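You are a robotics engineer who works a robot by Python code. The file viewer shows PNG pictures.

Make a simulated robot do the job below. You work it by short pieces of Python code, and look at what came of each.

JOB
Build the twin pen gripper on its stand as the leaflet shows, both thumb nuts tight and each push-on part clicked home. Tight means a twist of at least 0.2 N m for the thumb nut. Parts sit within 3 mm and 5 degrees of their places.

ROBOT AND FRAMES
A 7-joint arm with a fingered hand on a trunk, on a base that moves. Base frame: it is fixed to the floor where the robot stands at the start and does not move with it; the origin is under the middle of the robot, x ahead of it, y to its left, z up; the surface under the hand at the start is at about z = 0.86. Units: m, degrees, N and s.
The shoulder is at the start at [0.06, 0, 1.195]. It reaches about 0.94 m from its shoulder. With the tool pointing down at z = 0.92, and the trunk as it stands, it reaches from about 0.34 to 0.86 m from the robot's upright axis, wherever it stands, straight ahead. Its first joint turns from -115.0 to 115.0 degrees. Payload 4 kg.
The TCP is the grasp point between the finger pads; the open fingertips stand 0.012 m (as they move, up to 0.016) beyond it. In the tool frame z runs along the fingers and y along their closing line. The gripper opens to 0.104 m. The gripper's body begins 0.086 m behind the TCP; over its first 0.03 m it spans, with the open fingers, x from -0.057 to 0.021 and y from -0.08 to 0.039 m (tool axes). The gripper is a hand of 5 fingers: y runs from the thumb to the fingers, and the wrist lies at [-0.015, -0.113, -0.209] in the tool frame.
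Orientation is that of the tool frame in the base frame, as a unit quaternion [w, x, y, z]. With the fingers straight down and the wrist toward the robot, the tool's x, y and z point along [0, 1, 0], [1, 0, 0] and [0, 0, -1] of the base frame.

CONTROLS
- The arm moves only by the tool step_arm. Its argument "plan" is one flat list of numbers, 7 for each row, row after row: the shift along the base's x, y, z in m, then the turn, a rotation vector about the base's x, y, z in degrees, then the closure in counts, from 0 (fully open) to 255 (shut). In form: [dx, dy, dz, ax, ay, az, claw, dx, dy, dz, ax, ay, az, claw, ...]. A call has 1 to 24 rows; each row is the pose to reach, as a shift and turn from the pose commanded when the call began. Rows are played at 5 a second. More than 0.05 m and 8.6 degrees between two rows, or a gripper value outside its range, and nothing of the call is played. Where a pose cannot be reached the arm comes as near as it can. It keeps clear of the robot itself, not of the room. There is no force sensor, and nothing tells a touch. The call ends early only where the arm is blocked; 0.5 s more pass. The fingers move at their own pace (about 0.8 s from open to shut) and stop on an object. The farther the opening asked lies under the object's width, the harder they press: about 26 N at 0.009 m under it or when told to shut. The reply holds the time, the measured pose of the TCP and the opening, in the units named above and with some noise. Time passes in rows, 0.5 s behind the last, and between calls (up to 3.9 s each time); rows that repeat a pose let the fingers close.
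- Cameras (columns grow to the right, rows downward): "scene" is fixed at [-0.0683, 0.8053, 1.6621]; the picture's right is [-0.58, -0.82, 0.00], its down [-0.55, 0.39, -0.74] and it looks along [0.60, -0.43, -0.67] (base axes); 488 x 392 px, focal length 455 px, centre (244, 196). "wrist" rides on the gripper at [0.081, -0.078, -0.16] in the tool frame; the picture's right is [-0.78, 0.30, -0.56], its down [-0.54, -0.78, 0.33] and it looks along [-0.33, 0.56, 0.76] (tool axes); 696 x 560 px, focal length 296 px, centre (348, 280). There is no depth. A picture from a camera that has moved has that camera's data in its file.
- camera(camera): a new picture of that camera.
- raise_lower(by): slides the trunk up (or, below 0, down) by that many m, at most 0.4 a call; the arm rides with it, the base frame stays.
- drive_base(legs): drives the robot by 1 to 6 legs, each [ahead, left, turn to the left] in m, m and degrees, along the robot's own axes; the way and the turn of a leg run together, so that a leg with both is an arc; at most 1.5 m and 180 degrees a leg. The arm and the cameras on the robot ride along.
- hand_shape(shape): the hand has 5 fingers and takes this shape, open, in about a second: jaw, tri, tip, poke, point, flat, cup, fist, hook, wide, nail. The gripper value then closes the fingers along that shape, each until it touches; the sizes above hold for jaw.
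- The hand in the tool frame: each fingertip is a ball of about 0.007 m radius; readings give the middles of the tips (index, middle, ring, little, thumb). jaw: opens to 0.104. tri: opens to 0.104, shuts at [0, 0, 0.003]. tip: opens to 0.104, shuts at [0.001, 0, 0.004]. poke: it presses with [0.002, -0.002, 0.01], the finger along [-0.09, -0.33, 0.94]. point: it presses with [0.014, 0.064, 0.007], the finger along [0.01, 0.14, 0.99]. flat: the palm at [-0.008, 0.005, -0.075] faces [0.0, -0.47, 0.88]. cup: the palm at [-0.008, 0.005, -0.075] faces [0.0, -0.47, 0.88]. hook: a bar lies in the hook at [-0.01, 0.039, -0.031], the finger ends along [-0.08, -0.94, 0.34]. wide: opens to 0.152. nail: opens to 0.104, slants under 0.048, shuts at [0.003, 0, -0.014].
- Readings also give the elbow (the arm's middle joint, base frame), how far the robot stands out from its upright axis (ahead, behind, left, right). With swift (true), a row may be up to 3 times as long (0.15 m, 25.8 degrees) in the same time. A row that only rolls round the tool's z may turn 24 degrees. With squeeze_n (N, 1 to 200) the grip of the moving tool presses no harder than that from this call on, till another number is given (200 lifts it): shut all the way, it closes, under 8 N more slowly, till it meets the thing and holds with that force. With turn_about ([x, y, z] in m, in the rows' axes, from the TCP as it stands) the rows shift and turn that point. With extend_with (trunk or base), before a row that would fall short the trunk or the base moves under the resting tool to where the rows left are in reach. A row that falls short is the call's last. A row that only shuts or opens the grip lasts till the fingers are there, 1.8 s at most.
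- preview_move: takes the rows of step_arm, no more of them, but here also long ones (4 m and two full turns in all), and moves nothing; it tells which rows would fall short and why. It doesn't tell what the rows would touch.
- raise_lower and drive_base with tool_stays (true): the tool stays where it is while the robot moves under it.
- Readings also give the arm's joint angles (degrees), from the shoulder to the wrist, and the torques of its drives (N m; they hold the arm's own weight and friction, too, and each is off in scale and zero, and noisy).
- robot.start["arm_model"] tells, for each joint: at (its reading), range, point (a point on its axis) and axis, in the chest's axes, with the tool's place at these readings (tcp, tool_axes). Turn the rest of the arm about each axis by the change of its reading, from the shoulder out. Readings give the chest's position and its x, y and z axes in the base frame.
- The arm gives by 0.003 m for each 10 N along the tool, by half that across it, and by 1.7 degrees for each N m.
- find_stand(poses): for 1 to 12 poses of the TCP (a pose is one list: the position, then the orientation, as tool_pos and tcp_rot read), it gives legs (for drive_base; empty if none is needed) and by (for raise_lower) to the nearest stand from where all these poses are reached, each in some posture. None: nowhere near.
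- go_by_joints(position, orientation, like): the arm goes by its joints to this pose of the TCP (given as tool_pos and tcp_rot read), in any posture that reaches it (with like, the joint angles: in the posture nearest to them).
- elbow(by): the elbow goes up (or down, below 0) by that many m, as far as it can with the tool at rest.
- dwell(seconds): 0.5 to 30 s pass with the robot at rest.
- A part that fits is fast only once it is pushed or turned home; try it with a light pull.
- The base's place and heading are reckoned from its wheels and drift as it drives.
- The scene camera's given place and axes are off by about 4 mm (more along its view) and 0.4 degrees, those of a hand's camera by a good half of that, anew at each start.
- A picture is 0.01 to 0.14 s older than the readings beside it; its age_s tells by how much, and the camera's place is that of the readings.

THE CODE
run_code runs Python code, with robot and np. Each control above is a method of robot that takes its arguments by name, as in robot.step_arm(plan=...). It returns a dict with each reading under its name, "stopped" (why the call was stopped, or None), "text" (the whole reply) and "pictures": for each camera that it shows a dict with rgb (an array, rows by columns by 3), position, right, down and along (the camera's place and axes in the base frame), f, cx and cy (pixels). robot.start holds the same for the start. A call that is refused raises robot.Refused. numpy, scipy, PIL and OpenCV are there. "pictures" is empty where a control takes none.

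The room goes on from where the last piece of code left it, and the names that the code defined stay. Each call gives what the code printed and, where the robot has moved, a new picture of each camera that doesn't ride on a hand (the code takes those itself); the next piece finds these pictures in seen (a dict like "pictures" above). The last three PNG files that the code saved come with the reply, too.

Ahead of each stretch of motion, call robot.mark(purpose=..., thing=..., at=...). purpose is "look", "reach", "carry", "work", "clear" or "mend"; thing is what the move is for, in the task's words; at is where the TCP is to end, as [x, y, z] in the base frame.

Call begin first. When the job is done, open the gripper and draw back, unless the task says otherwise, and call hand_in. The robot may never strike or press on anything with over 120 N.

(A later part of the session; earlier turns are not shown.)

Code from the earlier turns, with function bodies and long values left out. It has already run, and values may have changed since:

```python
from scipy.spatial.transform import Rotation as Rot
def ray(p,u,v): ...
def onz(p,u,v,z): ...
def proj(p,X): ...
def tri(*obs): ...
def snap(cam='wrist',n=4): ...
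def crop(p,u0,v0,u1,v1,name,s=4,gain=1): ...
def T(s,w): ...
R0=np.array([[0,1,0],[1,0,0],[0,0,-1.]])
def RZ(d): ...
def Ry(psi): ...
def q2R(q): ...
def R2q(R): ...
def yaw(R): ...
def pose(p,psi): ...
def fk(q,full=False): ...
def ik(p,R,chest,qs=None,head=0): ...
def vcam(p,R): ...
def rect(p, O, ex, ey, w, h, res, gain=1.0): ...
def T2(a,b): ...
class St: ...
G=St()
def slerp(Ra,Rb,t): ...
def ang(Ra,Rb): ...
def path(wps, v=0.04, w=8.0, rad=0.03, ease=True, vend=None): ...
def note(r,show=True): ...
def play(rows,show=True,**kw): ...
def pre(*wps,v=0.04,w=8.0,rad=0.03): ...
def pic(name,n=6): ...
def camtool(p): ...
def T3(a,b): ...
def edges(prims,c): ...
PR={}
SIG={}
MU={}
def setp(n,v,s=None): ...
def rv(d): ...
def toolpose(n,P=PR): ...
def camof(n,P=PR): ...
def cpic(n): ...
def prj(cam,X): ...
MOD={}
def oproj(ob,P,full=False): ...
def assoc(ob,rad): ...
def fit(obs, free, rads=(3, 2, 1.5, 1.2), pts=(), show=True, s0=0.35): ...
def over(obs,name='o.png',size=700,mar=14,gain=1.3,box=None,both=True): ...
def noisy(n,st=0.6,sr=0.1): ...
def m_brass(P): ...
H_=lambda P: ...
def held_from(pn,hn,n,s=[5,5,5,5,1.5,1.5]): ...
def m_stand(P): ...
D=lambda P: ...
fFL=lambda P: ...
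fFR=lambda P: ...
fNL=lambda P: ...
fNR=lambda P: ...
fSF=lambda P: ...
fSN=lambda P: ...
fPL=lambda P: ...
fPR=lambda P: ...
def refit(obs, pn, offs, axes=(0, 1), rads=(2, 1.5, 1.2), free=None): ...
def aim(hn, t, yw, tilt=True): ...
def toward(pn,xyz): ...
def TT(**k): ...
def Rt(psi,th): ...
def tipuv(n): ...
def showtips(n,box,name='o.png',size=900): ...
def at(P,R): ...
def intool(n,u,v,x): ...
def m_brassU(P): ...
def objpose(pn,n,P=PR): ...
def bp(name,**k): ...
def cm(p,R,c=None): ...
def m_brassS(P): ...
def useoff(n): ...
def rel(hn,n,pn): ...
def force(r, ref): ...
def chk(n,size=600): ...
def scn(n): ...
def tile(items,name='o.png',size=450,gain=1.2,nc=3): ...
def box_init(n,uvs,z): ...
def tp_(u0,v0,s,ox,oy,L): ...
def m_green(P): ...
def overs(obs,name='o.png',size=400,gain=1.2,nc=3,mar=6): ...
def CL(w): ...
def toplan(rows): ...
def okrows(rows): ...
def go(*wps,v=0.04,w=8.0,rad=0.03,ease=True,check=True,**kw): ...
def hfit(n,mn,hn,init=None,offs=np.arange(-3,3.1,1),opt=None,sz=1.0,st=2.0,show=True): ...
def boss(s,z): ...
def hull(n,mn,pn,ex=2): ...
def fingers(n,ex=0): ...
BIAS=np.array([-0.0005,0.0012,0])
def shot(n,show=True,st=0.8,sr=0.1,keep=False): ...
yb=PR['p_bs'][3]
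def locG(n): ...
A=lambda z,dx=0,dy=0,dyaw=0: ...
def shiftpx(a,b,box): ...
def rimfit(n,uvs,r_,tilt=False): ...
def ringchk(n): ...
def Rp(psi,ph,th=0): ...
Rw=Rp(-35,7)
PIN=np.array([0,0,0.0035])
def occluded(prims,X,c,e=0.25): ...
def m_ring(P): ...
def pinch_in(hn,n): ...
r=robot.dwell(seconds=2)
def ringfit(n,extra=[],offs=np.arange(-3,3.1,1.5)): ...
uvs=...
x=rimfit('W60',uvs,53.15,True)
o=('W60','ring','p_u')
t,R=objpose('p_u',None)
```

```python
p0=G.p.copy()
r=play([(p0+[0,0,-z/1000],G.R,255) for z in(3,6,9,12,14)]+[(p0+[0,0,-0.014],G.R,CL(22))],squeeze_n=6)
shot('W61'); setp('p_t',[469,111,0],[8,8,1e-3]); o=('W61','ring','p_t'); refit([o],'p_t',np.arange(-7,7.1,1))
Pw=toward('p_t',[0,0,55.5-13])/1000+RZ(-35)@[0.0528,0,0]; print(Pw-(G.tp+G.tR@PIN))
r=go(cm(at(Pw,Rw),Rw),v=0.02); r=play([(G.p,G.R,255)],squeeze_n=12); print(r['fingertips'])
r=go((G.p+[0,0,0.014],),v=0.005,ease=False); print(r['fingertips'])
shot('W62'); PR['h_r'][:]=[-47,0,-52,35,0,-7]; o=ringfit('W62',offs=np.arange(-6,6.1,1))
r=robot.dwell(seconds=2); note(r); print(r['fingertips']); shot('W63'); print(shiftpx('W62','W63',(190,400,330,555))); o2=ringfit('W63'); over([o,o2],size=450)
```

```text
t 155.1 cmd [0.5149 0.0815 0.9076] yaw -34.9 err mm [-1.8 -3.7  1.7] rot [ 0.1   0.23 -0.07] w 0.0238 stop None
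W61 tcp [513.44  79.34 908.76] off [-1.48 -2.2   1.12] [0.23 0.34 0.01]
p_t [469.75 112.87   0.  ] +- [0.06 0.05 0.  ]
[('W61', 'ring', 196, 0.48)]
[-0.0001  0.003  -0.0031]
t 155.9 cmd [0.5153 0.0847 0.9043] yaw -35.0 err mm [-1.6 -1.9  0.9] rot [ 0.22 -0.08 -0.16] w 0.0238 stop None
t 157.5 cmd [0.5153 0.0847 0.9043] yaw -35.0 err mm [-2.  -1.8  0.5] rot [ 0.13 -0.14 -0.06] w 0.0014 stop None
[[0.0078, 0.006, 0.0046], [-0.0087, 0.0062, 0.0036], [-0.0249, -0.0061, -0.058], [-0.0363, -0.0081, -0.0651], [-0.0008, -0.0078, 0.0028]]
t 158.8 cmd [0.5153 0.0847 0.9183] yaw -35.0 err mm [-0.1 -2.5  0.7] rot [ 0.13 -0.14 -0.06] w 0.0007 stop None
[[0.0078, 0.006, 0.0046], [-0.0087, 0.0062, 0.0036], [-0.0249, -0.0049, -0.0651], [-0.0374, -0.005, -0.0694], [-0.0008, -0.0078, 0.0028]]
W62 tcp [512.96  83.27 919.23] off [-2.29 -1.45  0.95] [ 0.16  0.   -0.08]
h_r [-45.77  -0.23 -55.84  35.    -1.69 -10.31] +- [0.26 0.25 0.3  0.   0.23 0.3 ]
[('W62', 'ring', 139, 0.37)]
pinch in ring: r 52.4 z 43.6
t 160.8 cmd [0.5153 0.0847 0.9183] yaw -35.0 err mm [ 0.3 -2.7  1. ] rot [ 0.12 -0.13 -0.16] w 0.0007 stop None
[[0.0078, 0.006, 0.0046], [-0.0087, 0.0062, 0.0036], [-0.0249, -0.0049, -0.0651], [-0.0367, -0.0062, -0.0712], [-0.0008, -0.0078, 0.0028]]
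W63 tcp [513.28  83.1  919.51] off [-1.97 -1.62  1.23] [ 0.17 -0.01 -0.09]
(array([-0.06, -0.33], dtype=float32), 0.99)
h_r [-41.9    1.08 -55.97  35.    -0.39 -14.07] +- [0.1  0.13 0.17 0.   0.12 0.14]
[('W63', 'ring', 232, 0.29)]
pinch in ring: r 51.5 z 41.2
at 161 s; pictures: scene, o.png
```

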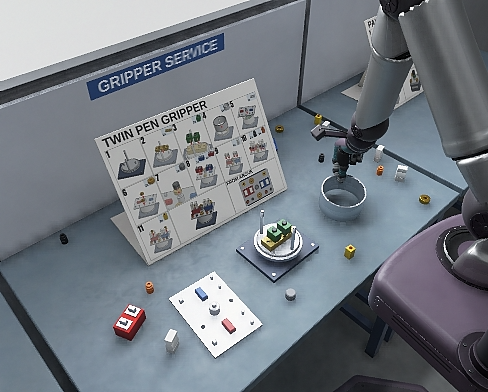

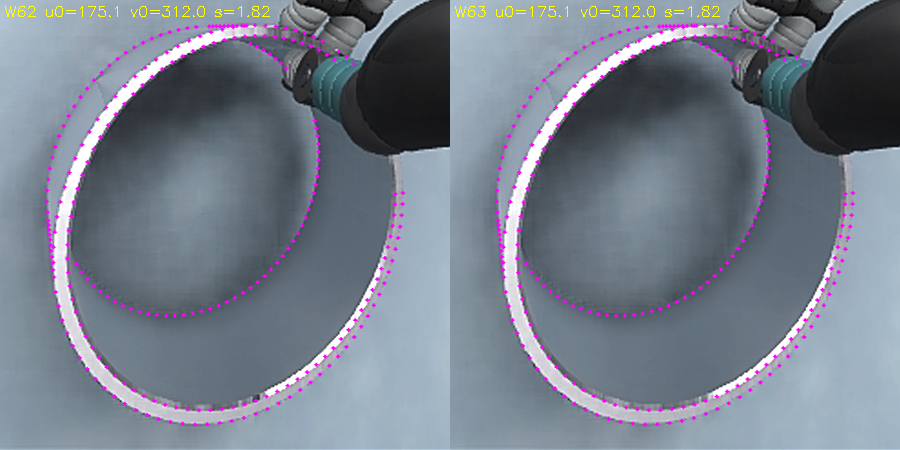

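```python
robot.mark(purpose='carry',thing='ring housing',at=[0.495,0.303,0.935])
Rw2=Rp(-35,15)
r=go((G.p+[0,0,0.018],G.offR.T@Rw2),v=0.006,w=3,ease=False); print(r['fingertips'])
shot('W64'); scn('S11'); print(shiftpx('W63','W64',(190,400,330,555)))
o=ringfit('W64'); t,R=objpose('h_r','W64'); tl=np.degrees(Rot.from_matrix(R@RZ(-np.degrees(np.arctan2(R[1,0],R[0,0])))).as_rotvec())
setp('p_u',[*t,0,tl[0],tl[1]],[4,4,4,1e-3,3,3]); o=('W64','ring','p_u'); s=('S11','ring','p_u'); fit([o,s],['p_u'],rads=(3,2,1.5,1.2)); held_from('p_u','h_r','W64',[3,3,2,1e-3,2,2]); pinch_in('h_r','W64'); over([o,s],size=450)
```

```text
t 161.9 cmd [0.5153 0.0847 0.9363] yaw -34.9 err mm [-2.9 -1.8  0.8] rot [-0.14  0.28 -0.17] w 0.0006 stop None
[[0.0078, 0.006, 0.0046], [-0.0087, 0.0062, 0.0036], [-0.0249, -0.0049, -0.0651], [-0.0367, -0.0062, -0.0712], [0.0005, -0.0085, 0.003]]
W64 tcp [513.34  82.51 938.32] off [-1.91 -2.21  2.05] [ 0.11  0.23 -0.26]
(array([-3.29, -6.22], dtype=float32), 0.763)
h_r [-37.44   3.76 -55.56  35.     0.29 -17.84] +- [0.08 0.16 0.26 0.   0.13 0.14]
[('W64', 'ring', 173, 0.46)]
pinch in ring: r 49.8 z 38.7
p_u [471.62 113.71 890.58   0.    -2.41  -2.56] +- [0.11 0.08 0.17 0.   0.1  0.09]
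[('W64', 'ring', 241, 0.31), ('S11', 'ring', 281, 0.48)]
h_r [-37.72   1.66 -59.73  36.59  -0.06 -18.7 ]
pinch in ring: r 51.9 z 41.8
at 162 s; pictures: scene, o.png
```

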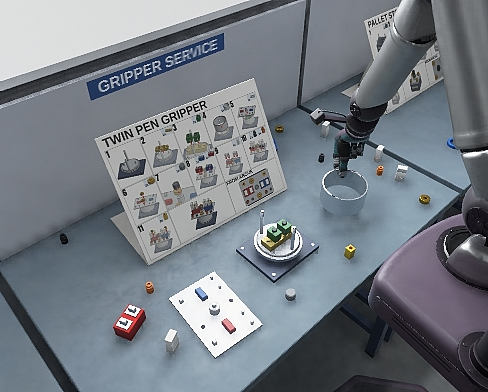

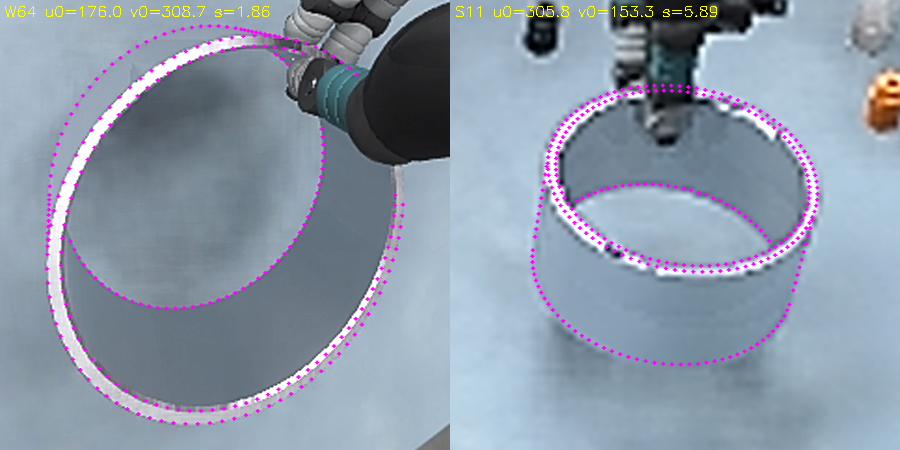

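```python
def aimring(z,dx=0,dy=0,psi=-35):
    v=PR['h_r'];Rl=rv([v[4],v[5],0]);A=RZ(psi)@Rl.T
    return (toward('p_stand',[dx,dy,z])-A@v[:3])/1000,A@R0
G.off=np.array([-1.5,-1.0,0.8])/1000
p,R=aimring(82); print(p)
r=go(cm([0.513,0.085,1.0],R),cm([0.508,0.15,1.04],R),cm(p+[0,0,0.008],R),cm(p,R),v=0.028,rad=0.03); print(r['fingertips'],r['joint angles'])
def ringat(n,size=500):
    shot(n,keep=True); scn('S'+n); o=ringfit(n); t,R=objpose('h_r',n); tl=np.degrees(Rot.from_matrix(R@RZ(-np.degrees(np.arctan2(R[1,0],R[0,0])))).as_rotvec())
    setp('p_u',[*t,0,tl[0],tl[1]],[4,4,4,1e-3,3,3]); o=(n,'ring','p_u'); s=('S'+n,'ring','p_u')
    st=(n,'stand','p_stand',{'only':[0,1,2,3],'not':hull(n,'ring','p_u',4)}); fit([st],['e_'+n],rads=(3,2,1.5),show=False)
    fit([o,s],['p_u'],rads=(3,2,1.5,1.2),show=False); held_from('p_u','h_r',n,[3,3,2,1e-3,2,2]); pinch_in('h_r',n); rel('p_u',n,'p_stand'); over([o,st,s],size=size)
ringat('W65',600)
```

```text
[0.4968 0.2993 1.0238]
t 164.9 cmd [0.4983 0.3003 1.023 ] yaw -34.7 err mm [-0.6 -3.2  1.9] rot [-0.13  0.4  -0.4 ] w 0.0007 stop None
[[0.0078, 0.006, 0.0046], [-0.0087, 0.0068, 0.0039], [-0.0249, -0.0049, -0.0651], [-0.0367, -0.0062, -0.0712], [-0.0002, -0.0082, 0.003]] [-22.2, 22.8, -6.2, 114.9, -22.3, 32.9, 69.5]
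W65 tcp [ 497.27  298.35 1024.73] off [-1.03 -1.95  1.76] [ 0.03  0.47 -0.28]
h_r [-36.54   0.75 -61.67  36.59  -0.69 -18.78] +- [0.07 0.11 0.19 0.   0.13 0.14]
[('W65', 'ring', 204, 0.42)]
pinch in ring: r 51.4 z 43.9
h_r [-36.51   0.93 -61.44  36.54  -0.32 -18.96]
pinch in ring: r 51.5 z 43.6
in p_stand [-0.24 -2.   81.27] yaw -7.3 tilt [-0.5  0.4]
at 165 s; pictures: scene, o.png
```

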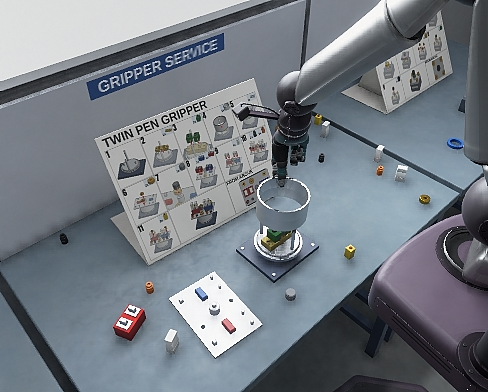

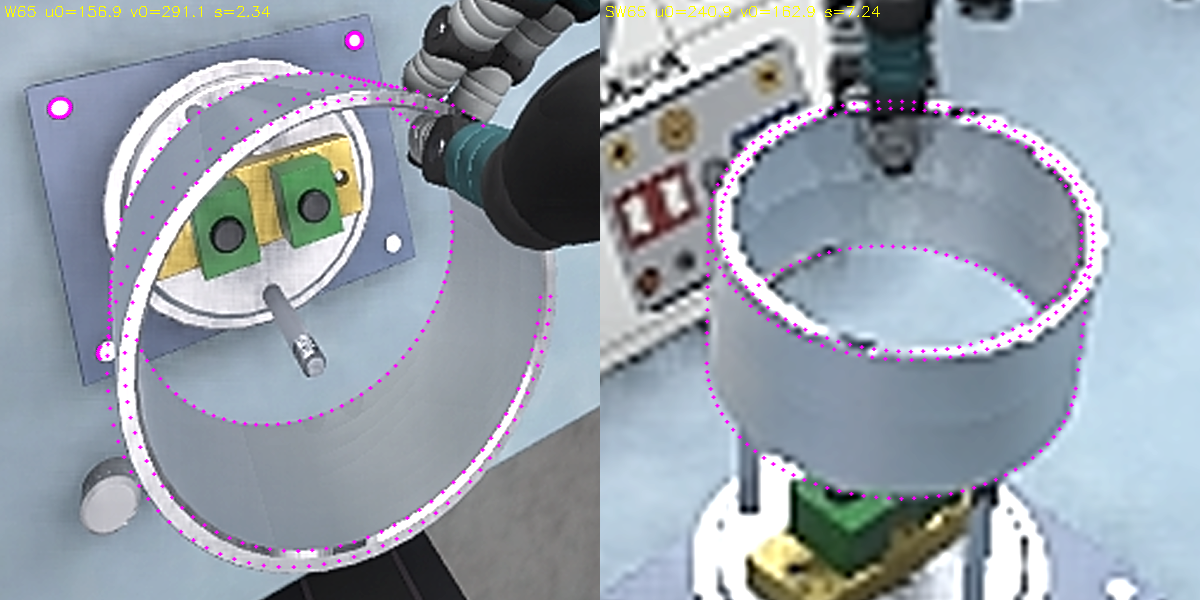

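```python
useoff('W65'); p,R=aimring(74,0.3,0.5); p2,R=aimring(6,0.3,0.5); ref=G.r
r=go(cm(p,R),cm(p2,R),v=0.012,rad=0.003); print(force(r,ref))
ringat('W66',600)
```

```text
off [-1.42 -2.15  1.89] [ 0.02  0.48 -0.31]
t 167.0 cmd [0.4984 0.3026 0.9476] yaw -34.5 err mm [-1.6 -2.7  1.3] rot [-0.16  0.21 -0.52] w 0.0012 stop None
[ 3.7  0.9 -6. ]
W66 tcp [495.81 301.29 949.24] off [-2.6  -1.31  1.61] [-0.09  0.24 -0.45]
h_r [-36.05   2.27 -60.13  36.54   1.79 -19.92] +- [0.07 0.11 0.19 0.   0.1  0.1 ]
[('W66', 'ring', 225, 0.35)]
pinch in ring: r 51.3 z 41.7
h_r [-35.98   2.35 -59.98  37.04   2.15 -19.89]
pinch in ring: r 51.2 z 41.6
in p_stand [1.3  1.15 6.31] yaw -7.3 tilt [ 0.8 -2.4]
at 167 s; pictures: scene, o.png
```

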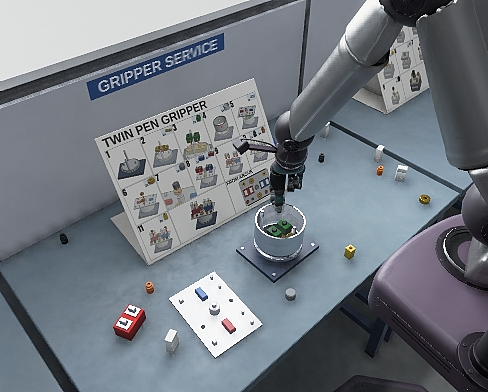

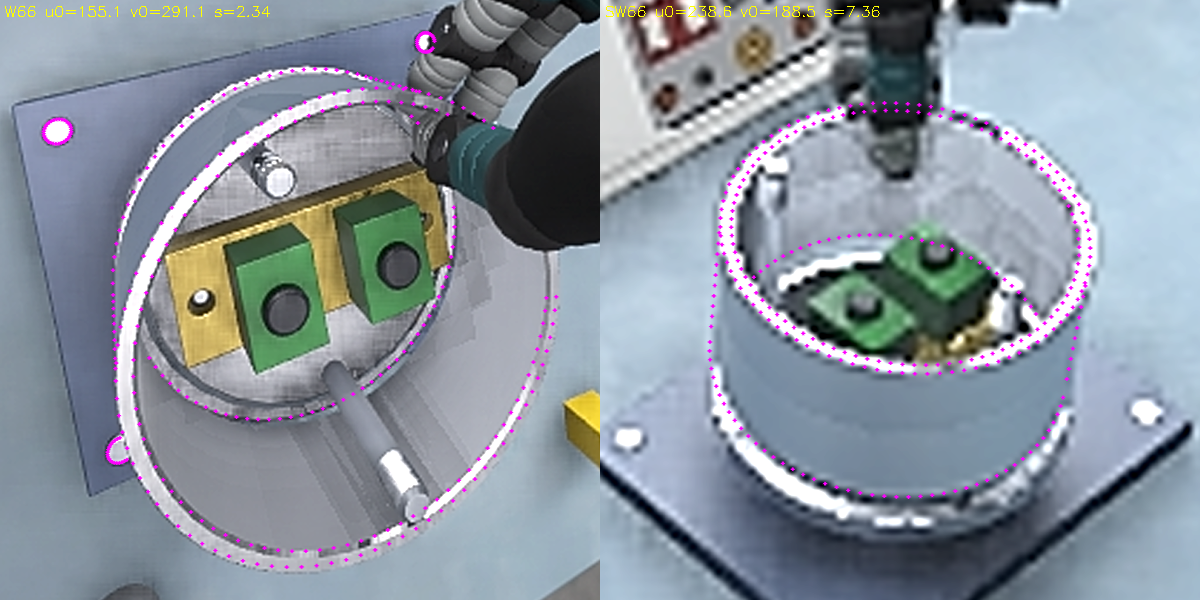

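```python
useoff('W66'); ref=G.r
rows=[cm(*aimring(z,0.3,0.3))[:2]+(255,) for z in(3.5,1,-1.5,-4,-6,-7.5)]
r=play(rows); print(force(r,ref))
robot.mark(purpose='clear',thing='ring housing',at=[0.496,0.30,0.94])
r=play([(G.p,G.R,CL(14))]); print(r['fingertips'])
n='W67'; shot(n); scn('S'+n)
setp('p_u',[*toward('p_stand',[0,0,-6]),0,0,0],[3,3,3,1e-3,3,3]); o=(n,'ring','p_u'); s=('S'+n,'ring','p_u')
st=(n,'stand','p_stand',{'only':[0,1,2,3,4,5,8,9]}); fit([st],['e_'+n],rads=(3,2,1.5),show=False)
fit([o,s],['p_u'],rads=(3,2,1.5,1.2)); rel('p_u',n,'p_stand'); over([o,st,s],size=600)
```

```text
off [-2.38 -1.94  1.25] [-0.11  0.23 -0.42]
t 168.3 cmd [0.4997 0.303  0.9327] yaw -34.9 err mm [-0.6 -1.1  2.3] rot [ 0.06  0.1  -0.14] w 0.0013 stop None
[-0.2  0.1  2.7]
t 169.8 cmd [0.4997 0.303  0.9327] yaw -34.9 err mm [-0.1 -2.2  1.3] rot [ 0.1   0.25 -0.14] w 0.0156 stop None
[[0.0077, 0.0144, 0.0037], [-0.0094, 0.014, 0.0035], [-0.0254, -0.0068, -0.0572], [-0.0368, -0.0083, -0.0631], [-0.0006, -0.0157, 0.003]]
W67 tcp [498.33 302.59 934.67] off [-1.37 -0.46  1.92] [ 0.18  0.35 -0.1 ]
p_u [453.43 333.38 891.72   0.     0.61  -0.54] +- [0.11 0.09 0.13 0.   0.1  0.1 ]
[('W67', 'ring', 220, 0.31), ('SW67', 'ring', 281, 0.3)]
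in p_stand [ 0.73  1.1  -5.57] yaw -7.3 tilt [ 0.5 -0.6]
at 170 s; pictures: scene, o.png
```

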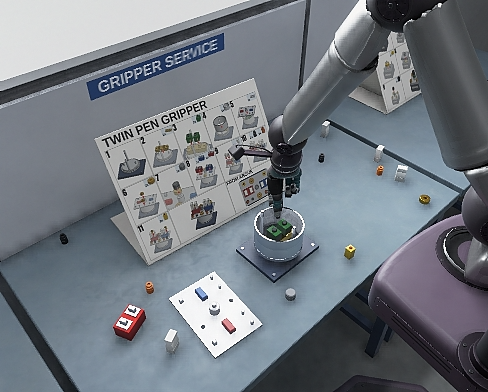

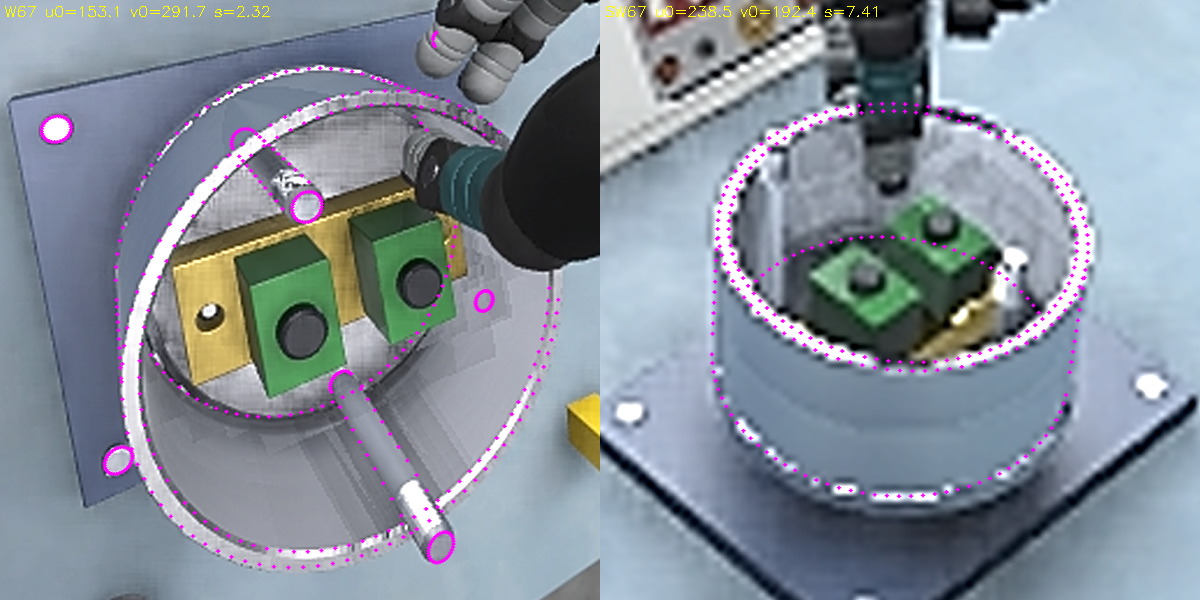

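```python
PR['p_ringS']=PR['p_u'].copy()
setp('p_gB',[*boss(-1,0),yb+90],[1,1,3,2]); SIG['p_gA'][:]=[1,1,3,2]
for n in('W66','W67'): fingers(n)
fit([(n,'green',p) for n in('W66','W67','W46') for p in('p_gA','p_gB')],['p_gA','p_gB'],rads=(2,1.5,1.2),show=False); rel('p_gA',None,'p_bs'); rel('p_gB',None,'p_bs')
setp('d_plate',[114,168,4, 10,16,4,8, 48,12,32,10, -43,40,70,3,8, 42,62,7,8, 38.8,15.9,-42.4,0,4.7],[3,3,1, 2,4,1,3, 3,3,3,3, 3,3,3,1,3, 3,3,2,3, 1,1,1,1,1])
def m_plate(P):
    W,L,T,pr,ph,qr,qh,by,bw,bl,bh,fx,f1,f2,fr,fh,yx,yy,ys_,yh,h1x,h1y,h2x,h2y,hr=P['d_plate']
    M=[('box',0,0,0,T,W,L,dict(n=3)),('circ',h1x,h1y,T,hr),('circ',h2x,h2y,T,hr),('cyl',0,0,T,T+ph,pr),('cyl',0,0,T+ph,T+ph+qh,qr,dict(n=.6)),('box',0,by,T,T+bh,bw,bl),('box',0,-by,T,T+bh,bw,bl)]
    M+=[('cyl',fx,y,T,T+fh,fr,dict(n=.6)) for y in(f2,f1,-f1,-f2)]+[('box',yx,y,T,T+yh,ys_,ys_,dict(n=.4)) for y in(yy,-yy)]
    return M
MOD['plate']=m_plate
setp('p_plate',[396,548,91.5],[8,8,4]); Dp=lambda P:P['d_plate']
pp=[('W2','p_plate',f,u/2,v/2) for f,(u,v) in [(lambda P:[Dp(P)[0]/2,-Dp(P)[1]/2,Dp(P)[2]],(361,738)),(lambda P:[-Dp(P)[0]/2,-Dp(P)[1]/2,Dp(P)[2]],(545,829)),(lambda P:[Dp(P)[20],Dp(P)[21],Dp(P)[2]],(256,963)),(lambda P:[Dp(P)[22],Dp(P)[23],Dp(P)[2]],(439,983)),(lambda P:[Dp(P)[11],-Dp(P)[13],Dp(P)[2]+Dp(P)[15]],(514,841)),(lambda P:[Dp(P)[11],-Dp(P)[12],Dp(P)[2]+Dp(P)[15]],(485,898)),(lambda P:[Dp(P)[11],Dp(P)[12],Dp(P)[2]+Dp(P)[15]],(394,1086)),(lambda P:[Dp(P)[16],-Dp(P)[17],Dp(P)[2]+Dp(P)[19]],(361,792)),(lambda P:[Dp(P)[16],Dp(P)[17],Dp(P)[2]+Dp(P)[19]],(167,1088)),(lambda P:[0,-Dp(P)[7],Dp(P)[2]+Dp(P)[10]],(423,850)),(lambda P:[0,0,Dp(P)[2]+Dp(P)[4]+Dp(P)[6]],(367,962))]]
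pp+=[('W30','p_plate',f,170+u/3.5,180+v/3.5) for f,(u,v) in [(lambda P:[Dp(P)[22],Dp(P)[23],Dp(P)[2]],(567,152)),(lambda P:[0,0,Dp(P)[2]+Dp(P)[4]+Dp(P)[6]],(660,42)),(lambda P:[Dp(P)[11],-Dp(P)[12],Dp(P)[2]+Dp(P)[15]],(670,222)),(lambda P:[Dp(P)[11],Dp(P)[12],Dp(P)[2]+Dp(P)[15]],(487,47)),(lambda P:[0,-Dp(P)[7],Dp(P)[2]+Dp(P)[10]],(733,163)),(lambda P:[Dp(P)[16],-Dp(P)[17],Dp(P)[2]+Dp(P)[19]],(786,131))]]
fit([],['p_plate','d_plate'],rads=(1,),pts=pp,show=False)
op=[(n,'plate','p_plate') for n in('W2','W30','W1','W34','S0')]
fit(op,['p_plate','d_plate'],rads=(3,2,1.5,1.2)); overs(op[:2],size=700,gain=1.0)
```

```text
in p_bs [15.85  0.4  15.4 ] yaw 89.3 tilt [0. 0.]
in p_bs [-16.16   0.4   15.29] yaw 89.9 tilt [0. 0.]
p_plate [393.82 543.07  92.75] +- [0.04 0.04 0.04]
d_plate [115.65 167.58   5.95  10.7   17.47   3.93   8.31  47.96  12.98  29.53  11.9  -42.18  39.95  69.84   2.54   8.93  42.7   59.82   6.92   7.28  38.95  16.07
 -41.95   0.15   4.56] +- [0.09 0.12 0.08 0.08 0.22 0.11 0.41 0.07 0.13 0.14 0.13 0.12 0.12 0.17 0.07 0.23 0.12 0.11 0.15 0.33 0.17 0.16 0.14 0.13 0.07]
[('W2', 'plate', 695, 0.25), ('W30', 'plate', 765, 0.26), ('W1', 'plate', 287, 0.23), ('W34', 'plate', 786, 0.24), ('S0', 'plate', 871, 0.31)]
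at 170 s; pictures: o.png
```

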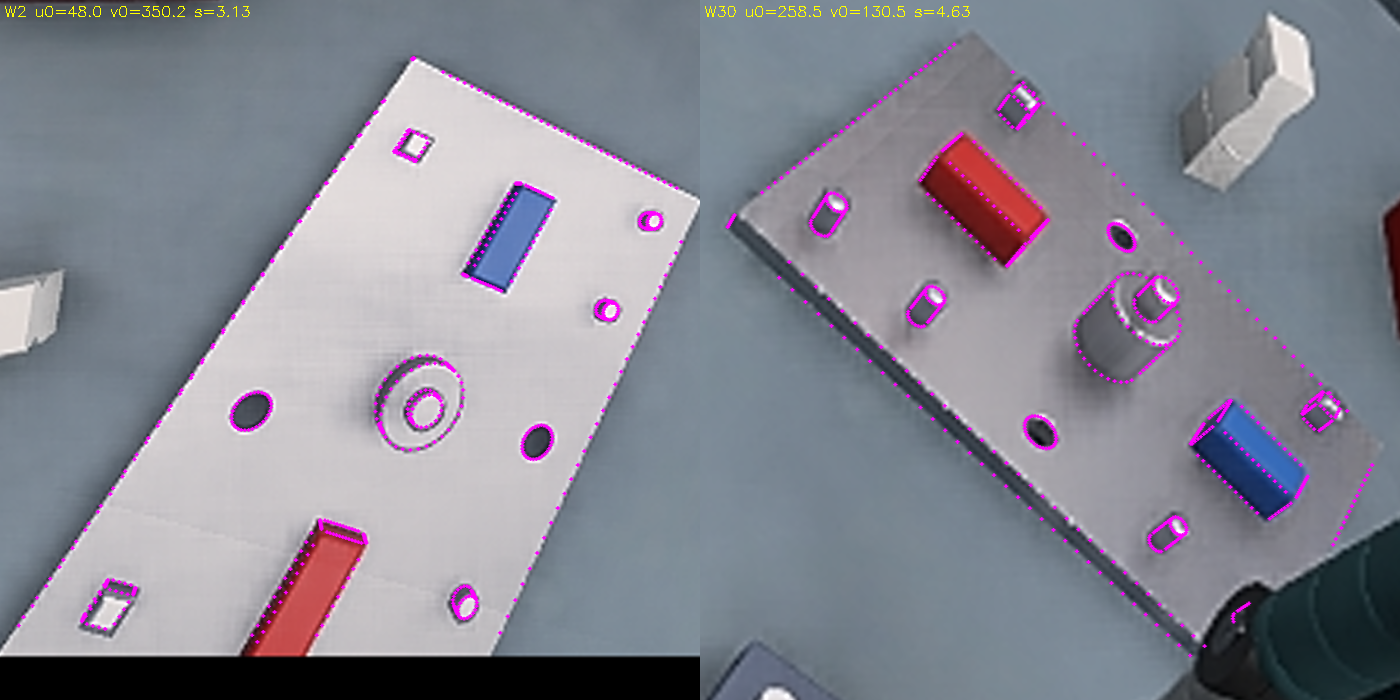

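```python
setp('d_base',[120,146,-26.5,10],[5,5,1,2])
MOD['base']=lambda P:[('box',0,0,P['d_base'][2]-P['d_base'][3],P['d_base'][2],P['d_base'][0],P['d_base'][1],dict(n=3))]
for n in('W37','W46','W65'): fingers(n)
obb=[(n,'base','p_stand',{'not':hull(n,'stand','p_stand',3)}) for n in('W0','W1','W6','W30','W37','W46')]
fit(obb,['d_base'],rads=(5,3,2,1.5,1.2))
setp('d_cap',[11,14],[2,3]); MOD['cap']=lambda P:[('cyl',0,0,0,P['d_cap'][1],P['d_cap'][0])]
X=TT(W1=(182,1019),W30=(340+187/1.75,360+187/1.75)); print(X); setp('p_cap',[X[0],X[1],0],[4,4,1e-3]); PR['d_cap'][1]=X[2]-PR['tab'][0]
oc=[(n,'cap','p_cap') for n in('W1','W30','W34','W37','W6')]; fit(oc,['p_cap','d_cap'],rads=(4,3,2,1.5,1.2))
setp('d_yel',[16,16,29,3.5],[2,2,3,1]); MOD['yel']=lambda P:[('box',0,0,0,P['d_yel'][2],P['d_yel'][0],P['d_yel'][1]),('circ',0,0,P['d_yel'][2]+1,P['d_yel'][3],dict(n=.5))]
setp('p_y1',box_init('W0',[(180/2,918/2),(204/2,880/2),(236/2,886/2),(213/2,925/2)],888),[4,4,8])
oy=[(n,'yel','p_y1') for n in('W0','W1','W28','W47')]; fit(oy,['p_y1','d_yel'],rads=(4,3,2,1.5,1.2))
overs([obb[2],obb[4]]+oc[1:3]+oy[:1]+oy[2:3],size=330,gain=1.1)
```

```text
d_base [123.52 148.97 -26.7    1.27] +- [0.07 0.07 0.12 0.65]
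[('W0', 'base', 155, 0.13), ('W1', 'base', 191, 0.27), ('W6', 'base', 219, 0.21), ('W30', 'base', 164, 0.09), ('W37', 'base', 150, 0.25), ('W46', 'base', 93, 0.69)]
[334.7783 391.0022 872.5903]
p_cap [334.93 390.93   0.  ] +- [0.07 0.08 0.  ]
d_cap [10.49 14.02] +- [0.05 0.19]
[('W1', 'cap', 62, 0.27), ('W30', 'cap', 65, 0.23), ('W34', 'cap', 66, 0.19), ('W37', 'cap', 60, 0.39), ('W6', 'cap', 63, 0.64)]
[343.5 210.4 888. ] 17.74900049324142 14.903660336999225 3.8155908484785233
p_y1 [342.89 210.09   2.02] +- [0.08 0.1  0.64]
d_yel [15.99 15.91 27.06  3.8 ] +- [0.16 0.2  0.19 0.16]
[('W0', 'yel', 92, 0.24), ('W1', 'yel', 109, 0.23), ('W28', 'yel', 60, 0.25), ('W47', 'yel', 0, None)]
at 170 s; pictures: o.png
```

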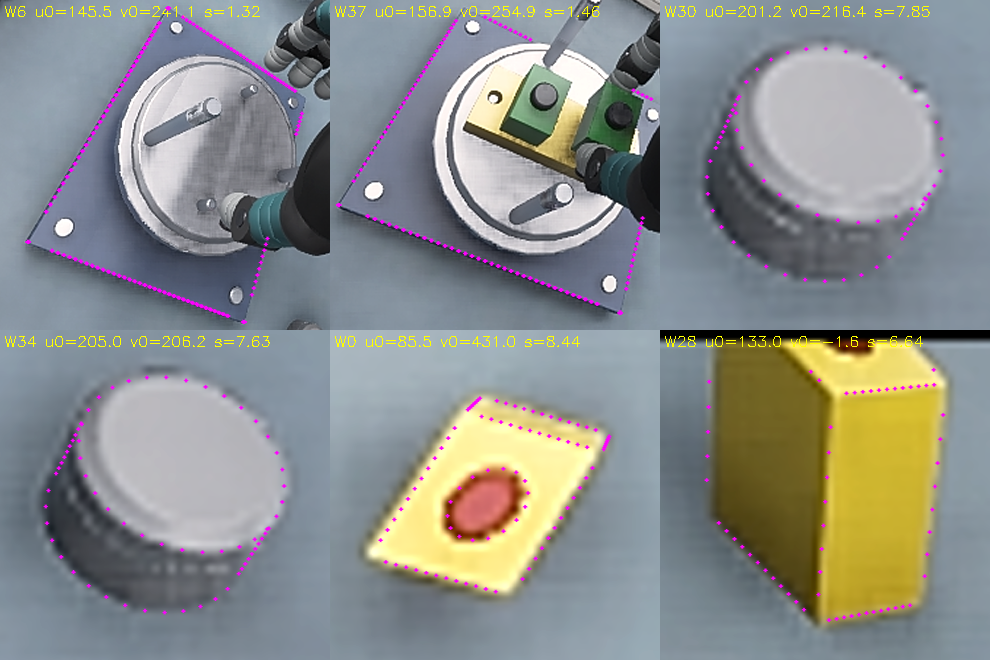

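```python
MOD['base']=lambda P:[('rect',0,0,P['d_base'][2],P['d_base'][0],P['d_base'][1],dict(n=3))]
G.off=np.array([-1.3,-1.0,0.7])/1000; G.offR=rv([0,0.15,-0.2])
yp=PR['p_plate'][2]; Pp=toward('p_plate',[-1.3,0,6+10.5+3.5])/1000
robot.mark(purpose='reach',thing='top plate',at=list(map(float,Pp)))
r=go(([G.p[0],G.p[1],1.005],),([0.42,0.47,0.995],55,CL(38)),cm(Pp+[0,0,0.06],yp),cm(Pp+[0,0,0.03],yp),v=0.04,squeeze_n=17); print(r['joint angles'],r['fingertips'])
shot('W68'); setp('p_t',PR['p_plate'],[5,5,3]); o=('W68','plate','p_t'); refit([o],'p_t',np.arange(-3,3.1,1)); over([o],size=600,gain=1.0)
```

```text
t 174.3 cmd [0.3952 0.5428 0.909 ] yaw 93.0 err mm [-0.7 -1.3  1. ] rot [ 0.01 -0.19 -0.43] w 0.0392 stop None
[-17.3, 47.7, 22.3, 111.7, -104.8, -16.4, 45.1] [[0.0089, 0.0261, 0.003], [-0.0077, 0.0264, 0.0037], [-0.025, -0.0073, -0.0546], [-0.0371, -0.0081, -0.062], [0.0002, -0.0269, 0.0028]]
W68 tcp [394.49 540.09 909.69] off [-0.69 -2.67  0.7 ] [-0.27 -0.2  -0.3 ]
p_t [393.31 541.28  92.74] +- [0.04 0.04 0.04]
[('W68', 'plate', 718, 0.28)]
at 174 s; pictures: scene, o.png
```

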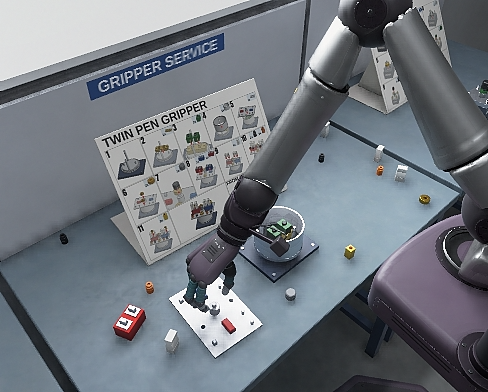

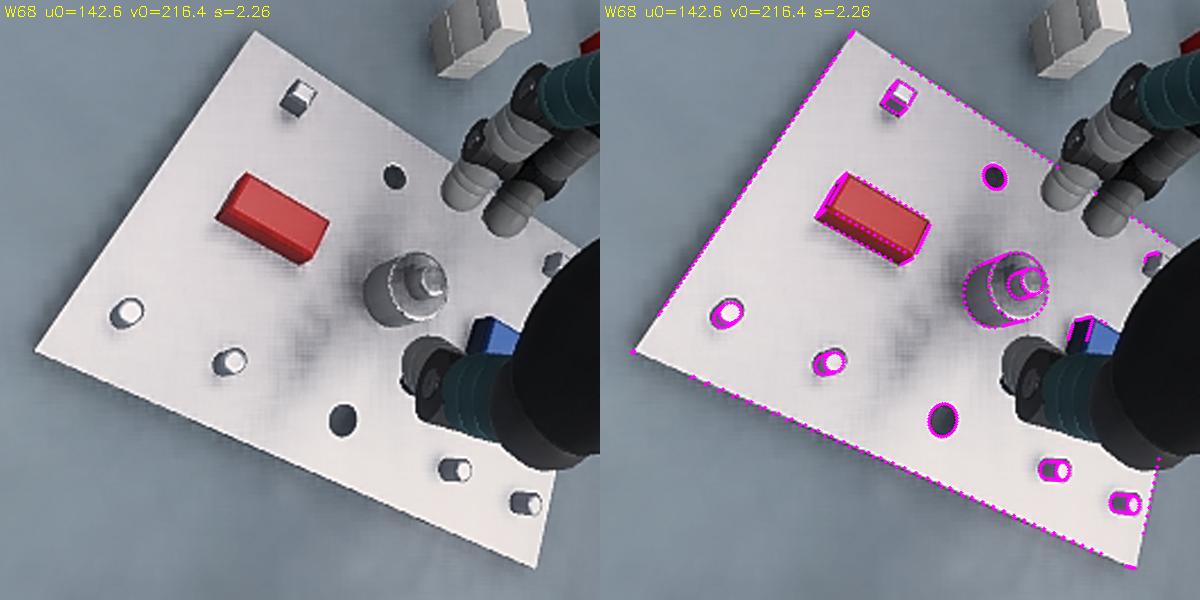

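```python
op.append(('W68','plate','p_plate')); fit(op,['p_plate','d_plate','e_W68'],rads=(2,1.5,1.2))
useoff('W68'); Pp=toward('p_plate',[-1.3,0,6+10.5+3.5])/1000
r=go(cm(Pp,PR['p_plate'][2]),v=0.02); r=play([(G.p,G.R,255)],squeeze_n=17); print(r['fingertips'])
shot('W69',keep=True); held_from('p_plate','h_p','W69',[3,3,1.5,5,3,3])
r=go((G.p+[0,0,0.012],),v=0.005,ease=False); print(r['fingertips'])
shot('W70'); o=hfit('W70','plate','h_p'); over([o],size=500,gain=1.0)
```

```text
p_plate [393.78 543.05  92.73] +- [0.03 0.04 0.04]
d_plate [115.62 167.6    5.93  10.88  17.67   4.1    8.38  48.04  12.84  29.62  11.93 -41.79  40.06  69.76   2.82   9.26  42.77  59.59   6.68   8.55  38.81  16.03
 -42.12   0.03   4.55] +- [0.08 0.1  0.07 0.05 0.16 0.1  0.31 0.06 0.13 0.12 0.12 0.08 0.1  0.11 0.05 0.2  0.11 0.08 0.12 0.24 0.14 0.13 0.11 0.11 0.06]
e_W68 [ 0.45  1.43  0.35 -0.02  0.03  0.05] +- [0.09 0.09 0.16 0.08 0.08 0.05]
[('W2', 'plate', 702, 0.29), ('W30', 'plate', 765, 0.24), ('W1', 'plate', 287, 0.34), ('W34', 'plate', 779, 0.25), ('S0', 'plate', 870, 0.31), ('W68', 'plate', 717, 0.27)]
off [-0.25 -1.24  1.04] [-0.3  -0.17 -0.26]
t 175.5 cmd [0.3941 0.543  0.8786] yaw 93.0 err mm [-1.2 -2.7  1.3] rot [-0.19 -0.05 -0.35] w 0.0392 stop None
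t 177.1 cmd [0.3941 0.543  0.8786] yaw 93.0 err mm [-0.9 -2.8  1.2] rot [-0.19 -0.05 -0.35] w 0.0186 stop None
[[0.0079, 0.0135, 0.003], [-0.0087, 0.0144, 0.0041], [-0.0244, -0.0068, -0.0571], [-0.0357, -0.0075, -0.0644], [-0.0002, -0.0153, 0.0021]]
W69 tcp [393.54 540.83 879.55] off [-0.54 -2.16  0.91] [-0.35 -0.05 -0.4 ]
h_p [  2.23  -0.38 -19.86   0.14  -0.13  -0.05]
t 178.4 cmd [0.3941 0.543  0.8906] yaw 93.0 err mm [-1.4 -1.2 -0. ] rot [-0.19 -0.05 -0.35] w 0.0161 stop None
[[0.0089, 0.0139, 0.0022], [-0.0087, 0.0144, 0.0041], [-0.0248, -0.0052, -0.0651], [-0.0366, -0.0047, -0.0702], [0.0001, -0.0141, 0.0029]]
W70 tcp [392.28 542.72 891.37] off [-1.81 -0.27  0.73] [-0.32  0.05 -0.32]
h_p [  0.87   0.   -20.59   1.41   0.69   0.7 ] +- [0.06 0.04 0.1  0.05 0.11 0.12]
[('W70', 'plate', 629, 0.37)]
at 178 s; pictures: scene, o.png
```

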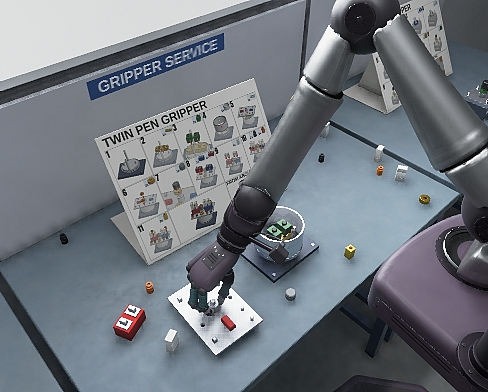

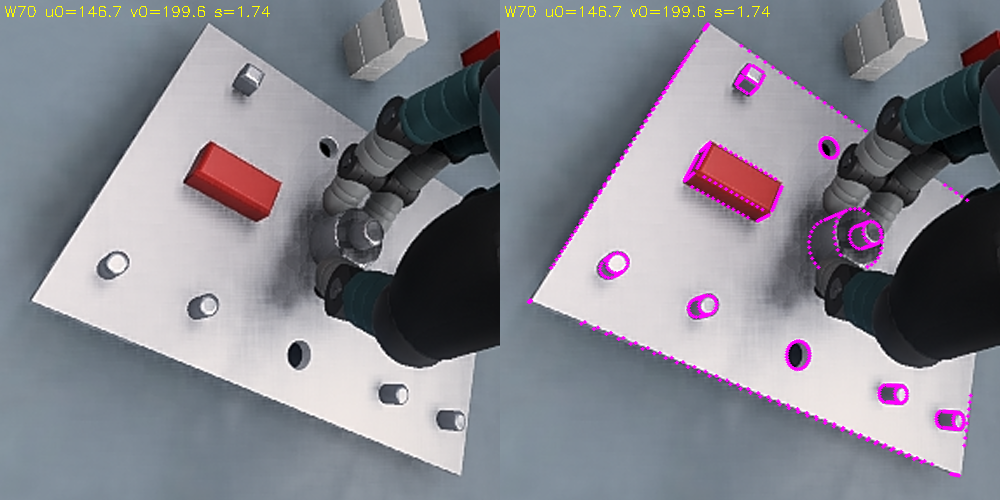

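```python
ys=PR['p_stand'][3]; G.off=np.array([-1.0,-0.7,0.7])/1000; G.offR=rv([0,0.2,-0.15])
p,R=aim('h_p',toward('p_stand',[0,0,75]),ys); print(p,yaw(R))
robot.mark(purpose='carry',thing='top plate',at=[float(p[0]),float(p[1]),0.968])
r=go(([G.p[0],G.p[1],0.975],),([0.425,0.45,1.012],50),cm(p+[0,0.005,0.012],R),cm(p,R),v=0.03,w=6.5); print(r['fingertips'],r['joint angles']); ref=r
n='W71'; shot(n,keep=True); scn('S'+n); MU['h_p']=PR['h_p'].copy(); o=hfit(n,'plate','h_p'); rel('h_p',n,'p_stand')
hh=hull(n,'plate','h_p',4); lm=[(n,'base','p_stand',{'not':hh}),(n,'stand','p_stand',{'not':hh,'only':[0,1,2,3]}),(n,'cap','p_cap',{'not':hh})]
over([o]+lm,size=700,gain=1.0)
```

```text
[0.4517 0.3323 0.9929] 5.856189041211782
t 182.6 cmd [0.4527 0.333  0.9922] yaw 6.0 err mm [ 0.1 -1.8  1.1] rot [-0.15  0.12 -0.09] w 0.0164 stop None
[[0.0079, 0.0139, 0.0029], [-0.0087, 0.0142, 0.0041], [-0.0242, -0.0057, -0.0652], [-0.0361, -0.0052, -0.071], [0.0001, -0.0141, 0.0029]] [-58.9, 25.2, -37.8, 136.4, -4.2, -12.3, 26.7]
W71 tcp [450.93 330.86 992.3 ] off [-1.76 -2.16  0.14] [-0.17  0.38 -0.04]
h_p [  1.07  -0.27 -20.71   1.1    0.74   0.34] +- [0.06 0.04 0.11 0.04 0.11 0.13]
[('W71', 'plate', 636, 0.32)]
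in p_stand [-0.82 -1.67 74.32] yaw -0.2 tilt [-0.1 -0.2]
at 183 s; pictures: scene, o.png
```

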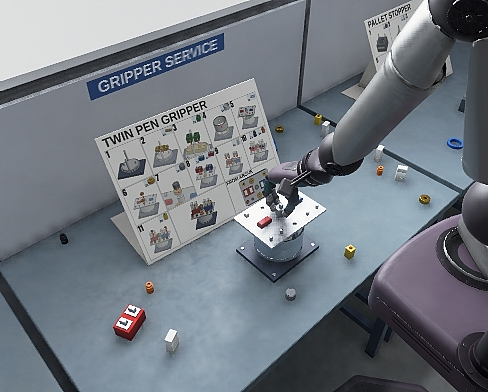

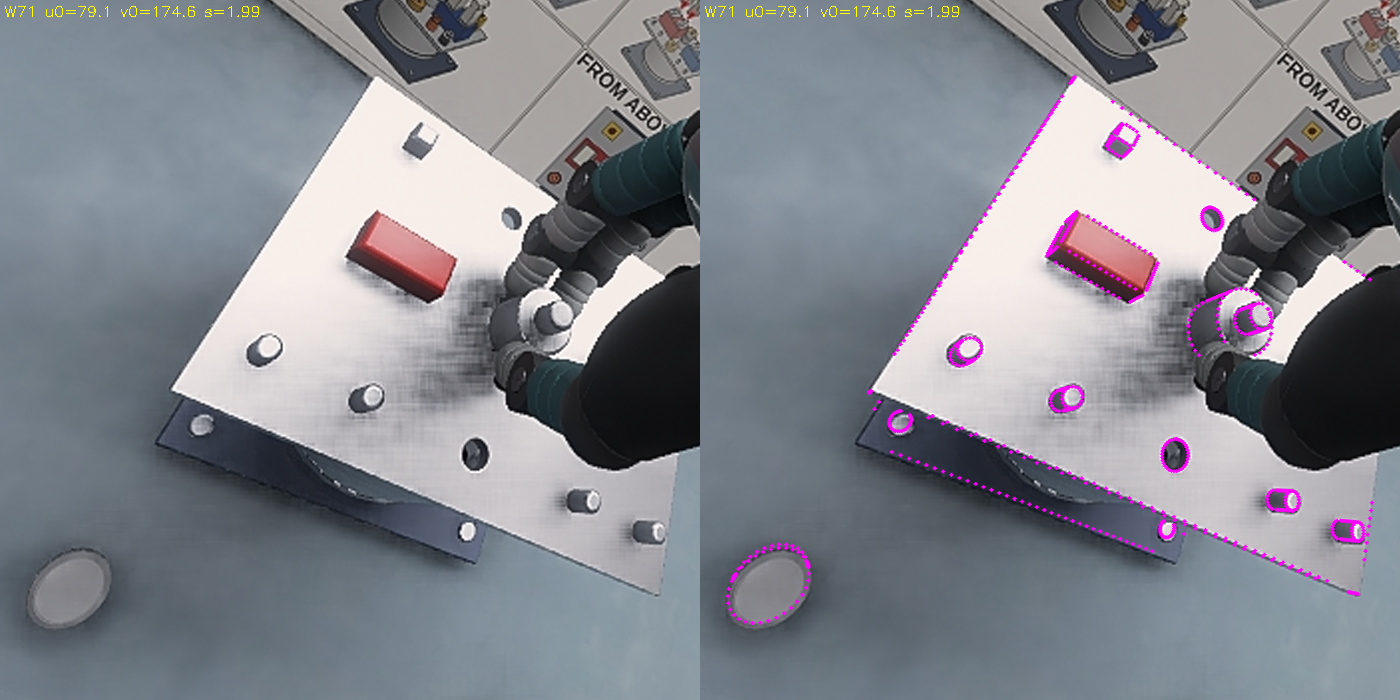

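```python
fit(lm,['e_'+n],rads=(3,2,1.5,1.2)); rel('h_p',n,'p_stand'); print('reading says',(G.mp+BIAS-G.tp)*1000)
t,R=objpose('h_p',n); setp('p_u',[*t,ys],[3,3,0.3,1]); s=('S'+n,'plate','p_u',{'only':[0,5,7,8,9,10,11]}); fit([s],['p_u'],rads=(1.5,1.2)); rel('p_u',None,'p_stand')
over(lm[:2],size=500,gain=1.2)
```

```text
e_W71 [ 0.69  1.27  0.43  0.03 -0.02  0.  ] +- [0.22 0.23 0.42 0.09 0.1  0.06]
[('W71', 'base', 37, 0.14), ('W71', 'stand', 60, 0.13), ('W71', 'cap', 61, 0.53)]
in p_stand [ 0.03 -0.5  74.75] yaw -0.2 tilt [-0.1 -0.2]
reading says [1.3656 1.5379 0.9962]
p_u [453.05 331.82 972.13   7.08] +- [0.27 0.27 0.29 0.19]
[('SW71', 'plate', 527, 0.25)]
in p_stand [ 0.17 -0.39 74.84] yaw -0.2 tilt [0. 0.]
at 183 s; pictures: o.png
```

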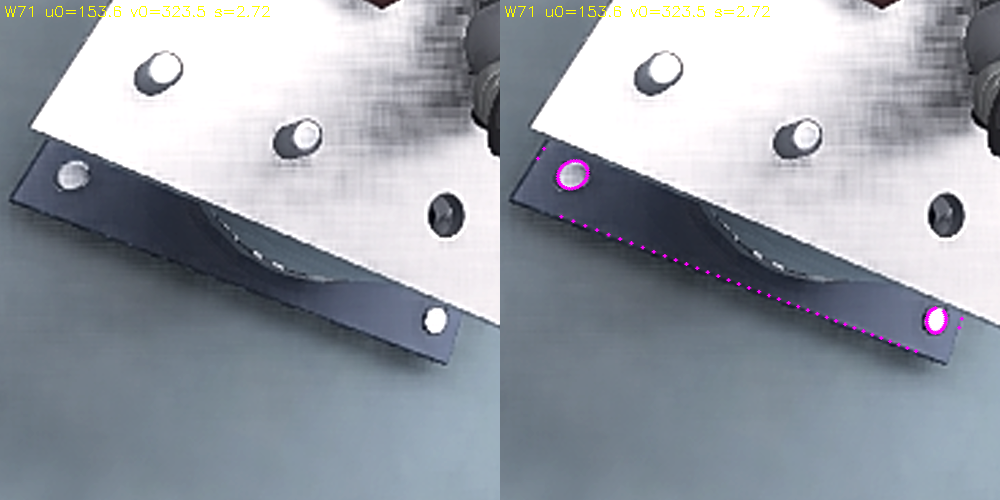

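```python
useoff(n)
A=lambda z,dx=0,dy=0:cm(*aim('h_p',toward('p_stand',[dx,dy,z]),ys))[:2]+(255,)
r=play([A(z) for z in(73.5,72,70.5,69,67.5,66)]); print(force(r,ref))
def plateat(n,size=600):
    shot(n,keep=True); MU['h_p']=PR['h_p'].copy(); o=hfit(n,'plate','h_p',offs=np.arange(-2,2.1,1)); hh=hull(n,'plate','h_p',4)
    lm=[(n,'base','p_stand',{'not':hh}),(n,'stand','p_stand',{'not':hh,'only':[0,1,2,3]})]; fit(lm,['e_'+n],rads=(3,2,1.5,1.2),show=False); z=rel('h_p',n,'p_stand'); over([o]+lm,size=size,gain=1.0,both=False); return z
z=plateat('W72')
```

```text
off [-1.07 -0.89  0.56] [-0.15  0.36 -0.04]
t 184.3 cmd [0.4527 0.3335 0.9834] yaw 6.2 err mm [-1.3 -2.7  1.8] rot [-0.21 -0.08 -0.28] w 0.0161 stop None
[-0.8 -0.1  1.8]
W72 tcp [450.78 333.44 983.53] off [-1.89 -0.04  0.11] [-0.29  0.15 -0.26]
h_p [  1.18  -0.53 -20.93   1.53  -0.08   1.06] +- [0.06 0.05 0.11 0.04 0.11 0.12]
[('W72', 'plate', 633, 0.41)]
in p_stand [-0.09 -0.11 65.77] yaw 0.2 tilt [-1.   0.6]
at 184 s; pictures: scene, o.png
```

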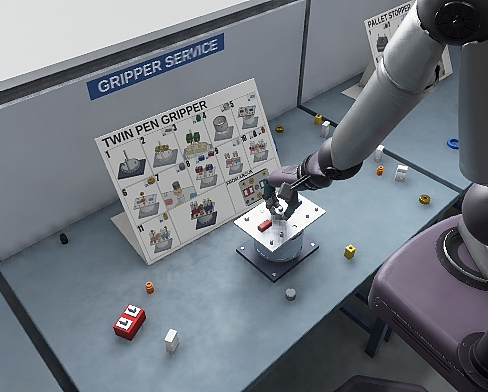

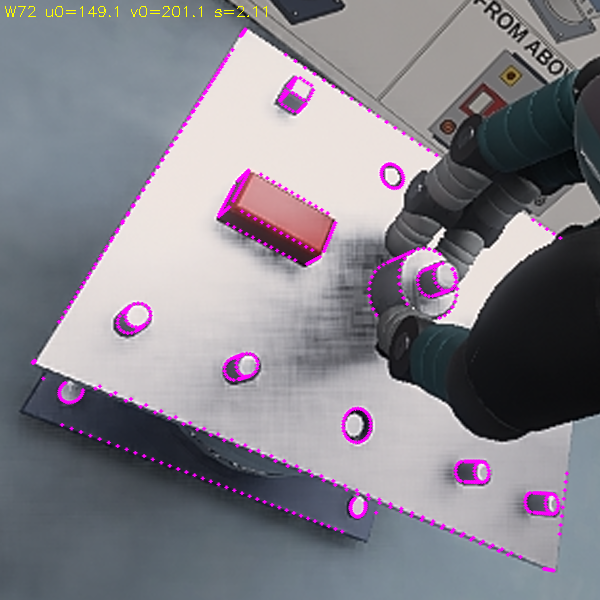

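```python
r=play([A(z) for z in(63,60,57,54,51.5,49.5,48)]); print(force(r,ref))
z=plateat('W73',500)
if z[2]<52:
    robot.mark(purpose='clear',thing='top plate',at=[0.4517,0.3323,0.968])
    r=play([(G.p+[0,0,0.001],G.R,CL(29))]); n='W74'; shot(n); scn('S'+n)
    setp('p_P',[*toward('p_stand',[0,0,50]),ys,0,0],[2,2,3,2,2,2]); o=(n,'plate','p_P'); hh=hull(n,'plate','p_P',4)
    lm=[(n,'base','p_stand',{'not':hh}),(n,'stand','p_stand',{'not':hh,'only':[0,1,2,3]}),(n,'stand','p_stand',{'only':[8,9]})]
    fit([o,('S'+n,'plate','p_P',{'only':[0,5,7,8,9,10,11]})]+lm,['p_P','e_'+n],rads=(3,2,1.5,1.2)); rel('p_P',None,'p_stand')
    tile([(n,toward('p_stand',[-42.4,0,62]),16),(n,toward('p_stand',[38.8,16,62]),16),('W6',toward('p_stand',[38.8,16,62]),16)],name='o2.png',size=400,gain=1)
```

```text
t 186.2 cmd [0.4523 0.3334 0.9656] yaw 5.8 err mm [-0.7 -2.8  5. ] rot [ 0.   -0.44 -0.09] w 0.0161 stop None
[ 3.5 -0.3  6.4]
W73 tcp [450.98 333.46 970.  ] off [-1.32  0.04  4.36] [-0.05 -0.26  0.01]
h_p [  0.97   0.05 -20.05   2.23   0.14  -1.33] +- [0.05 0.04 0.11 0.05 0.12 0.14]
[('W73', 'plate', 626, 0.37)]
in p_stand [-0.08  0.3  53.01] yaw 0.7 tilt [ 0.2 -3. ]
at 186 s; pictures: scene, o.png
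```

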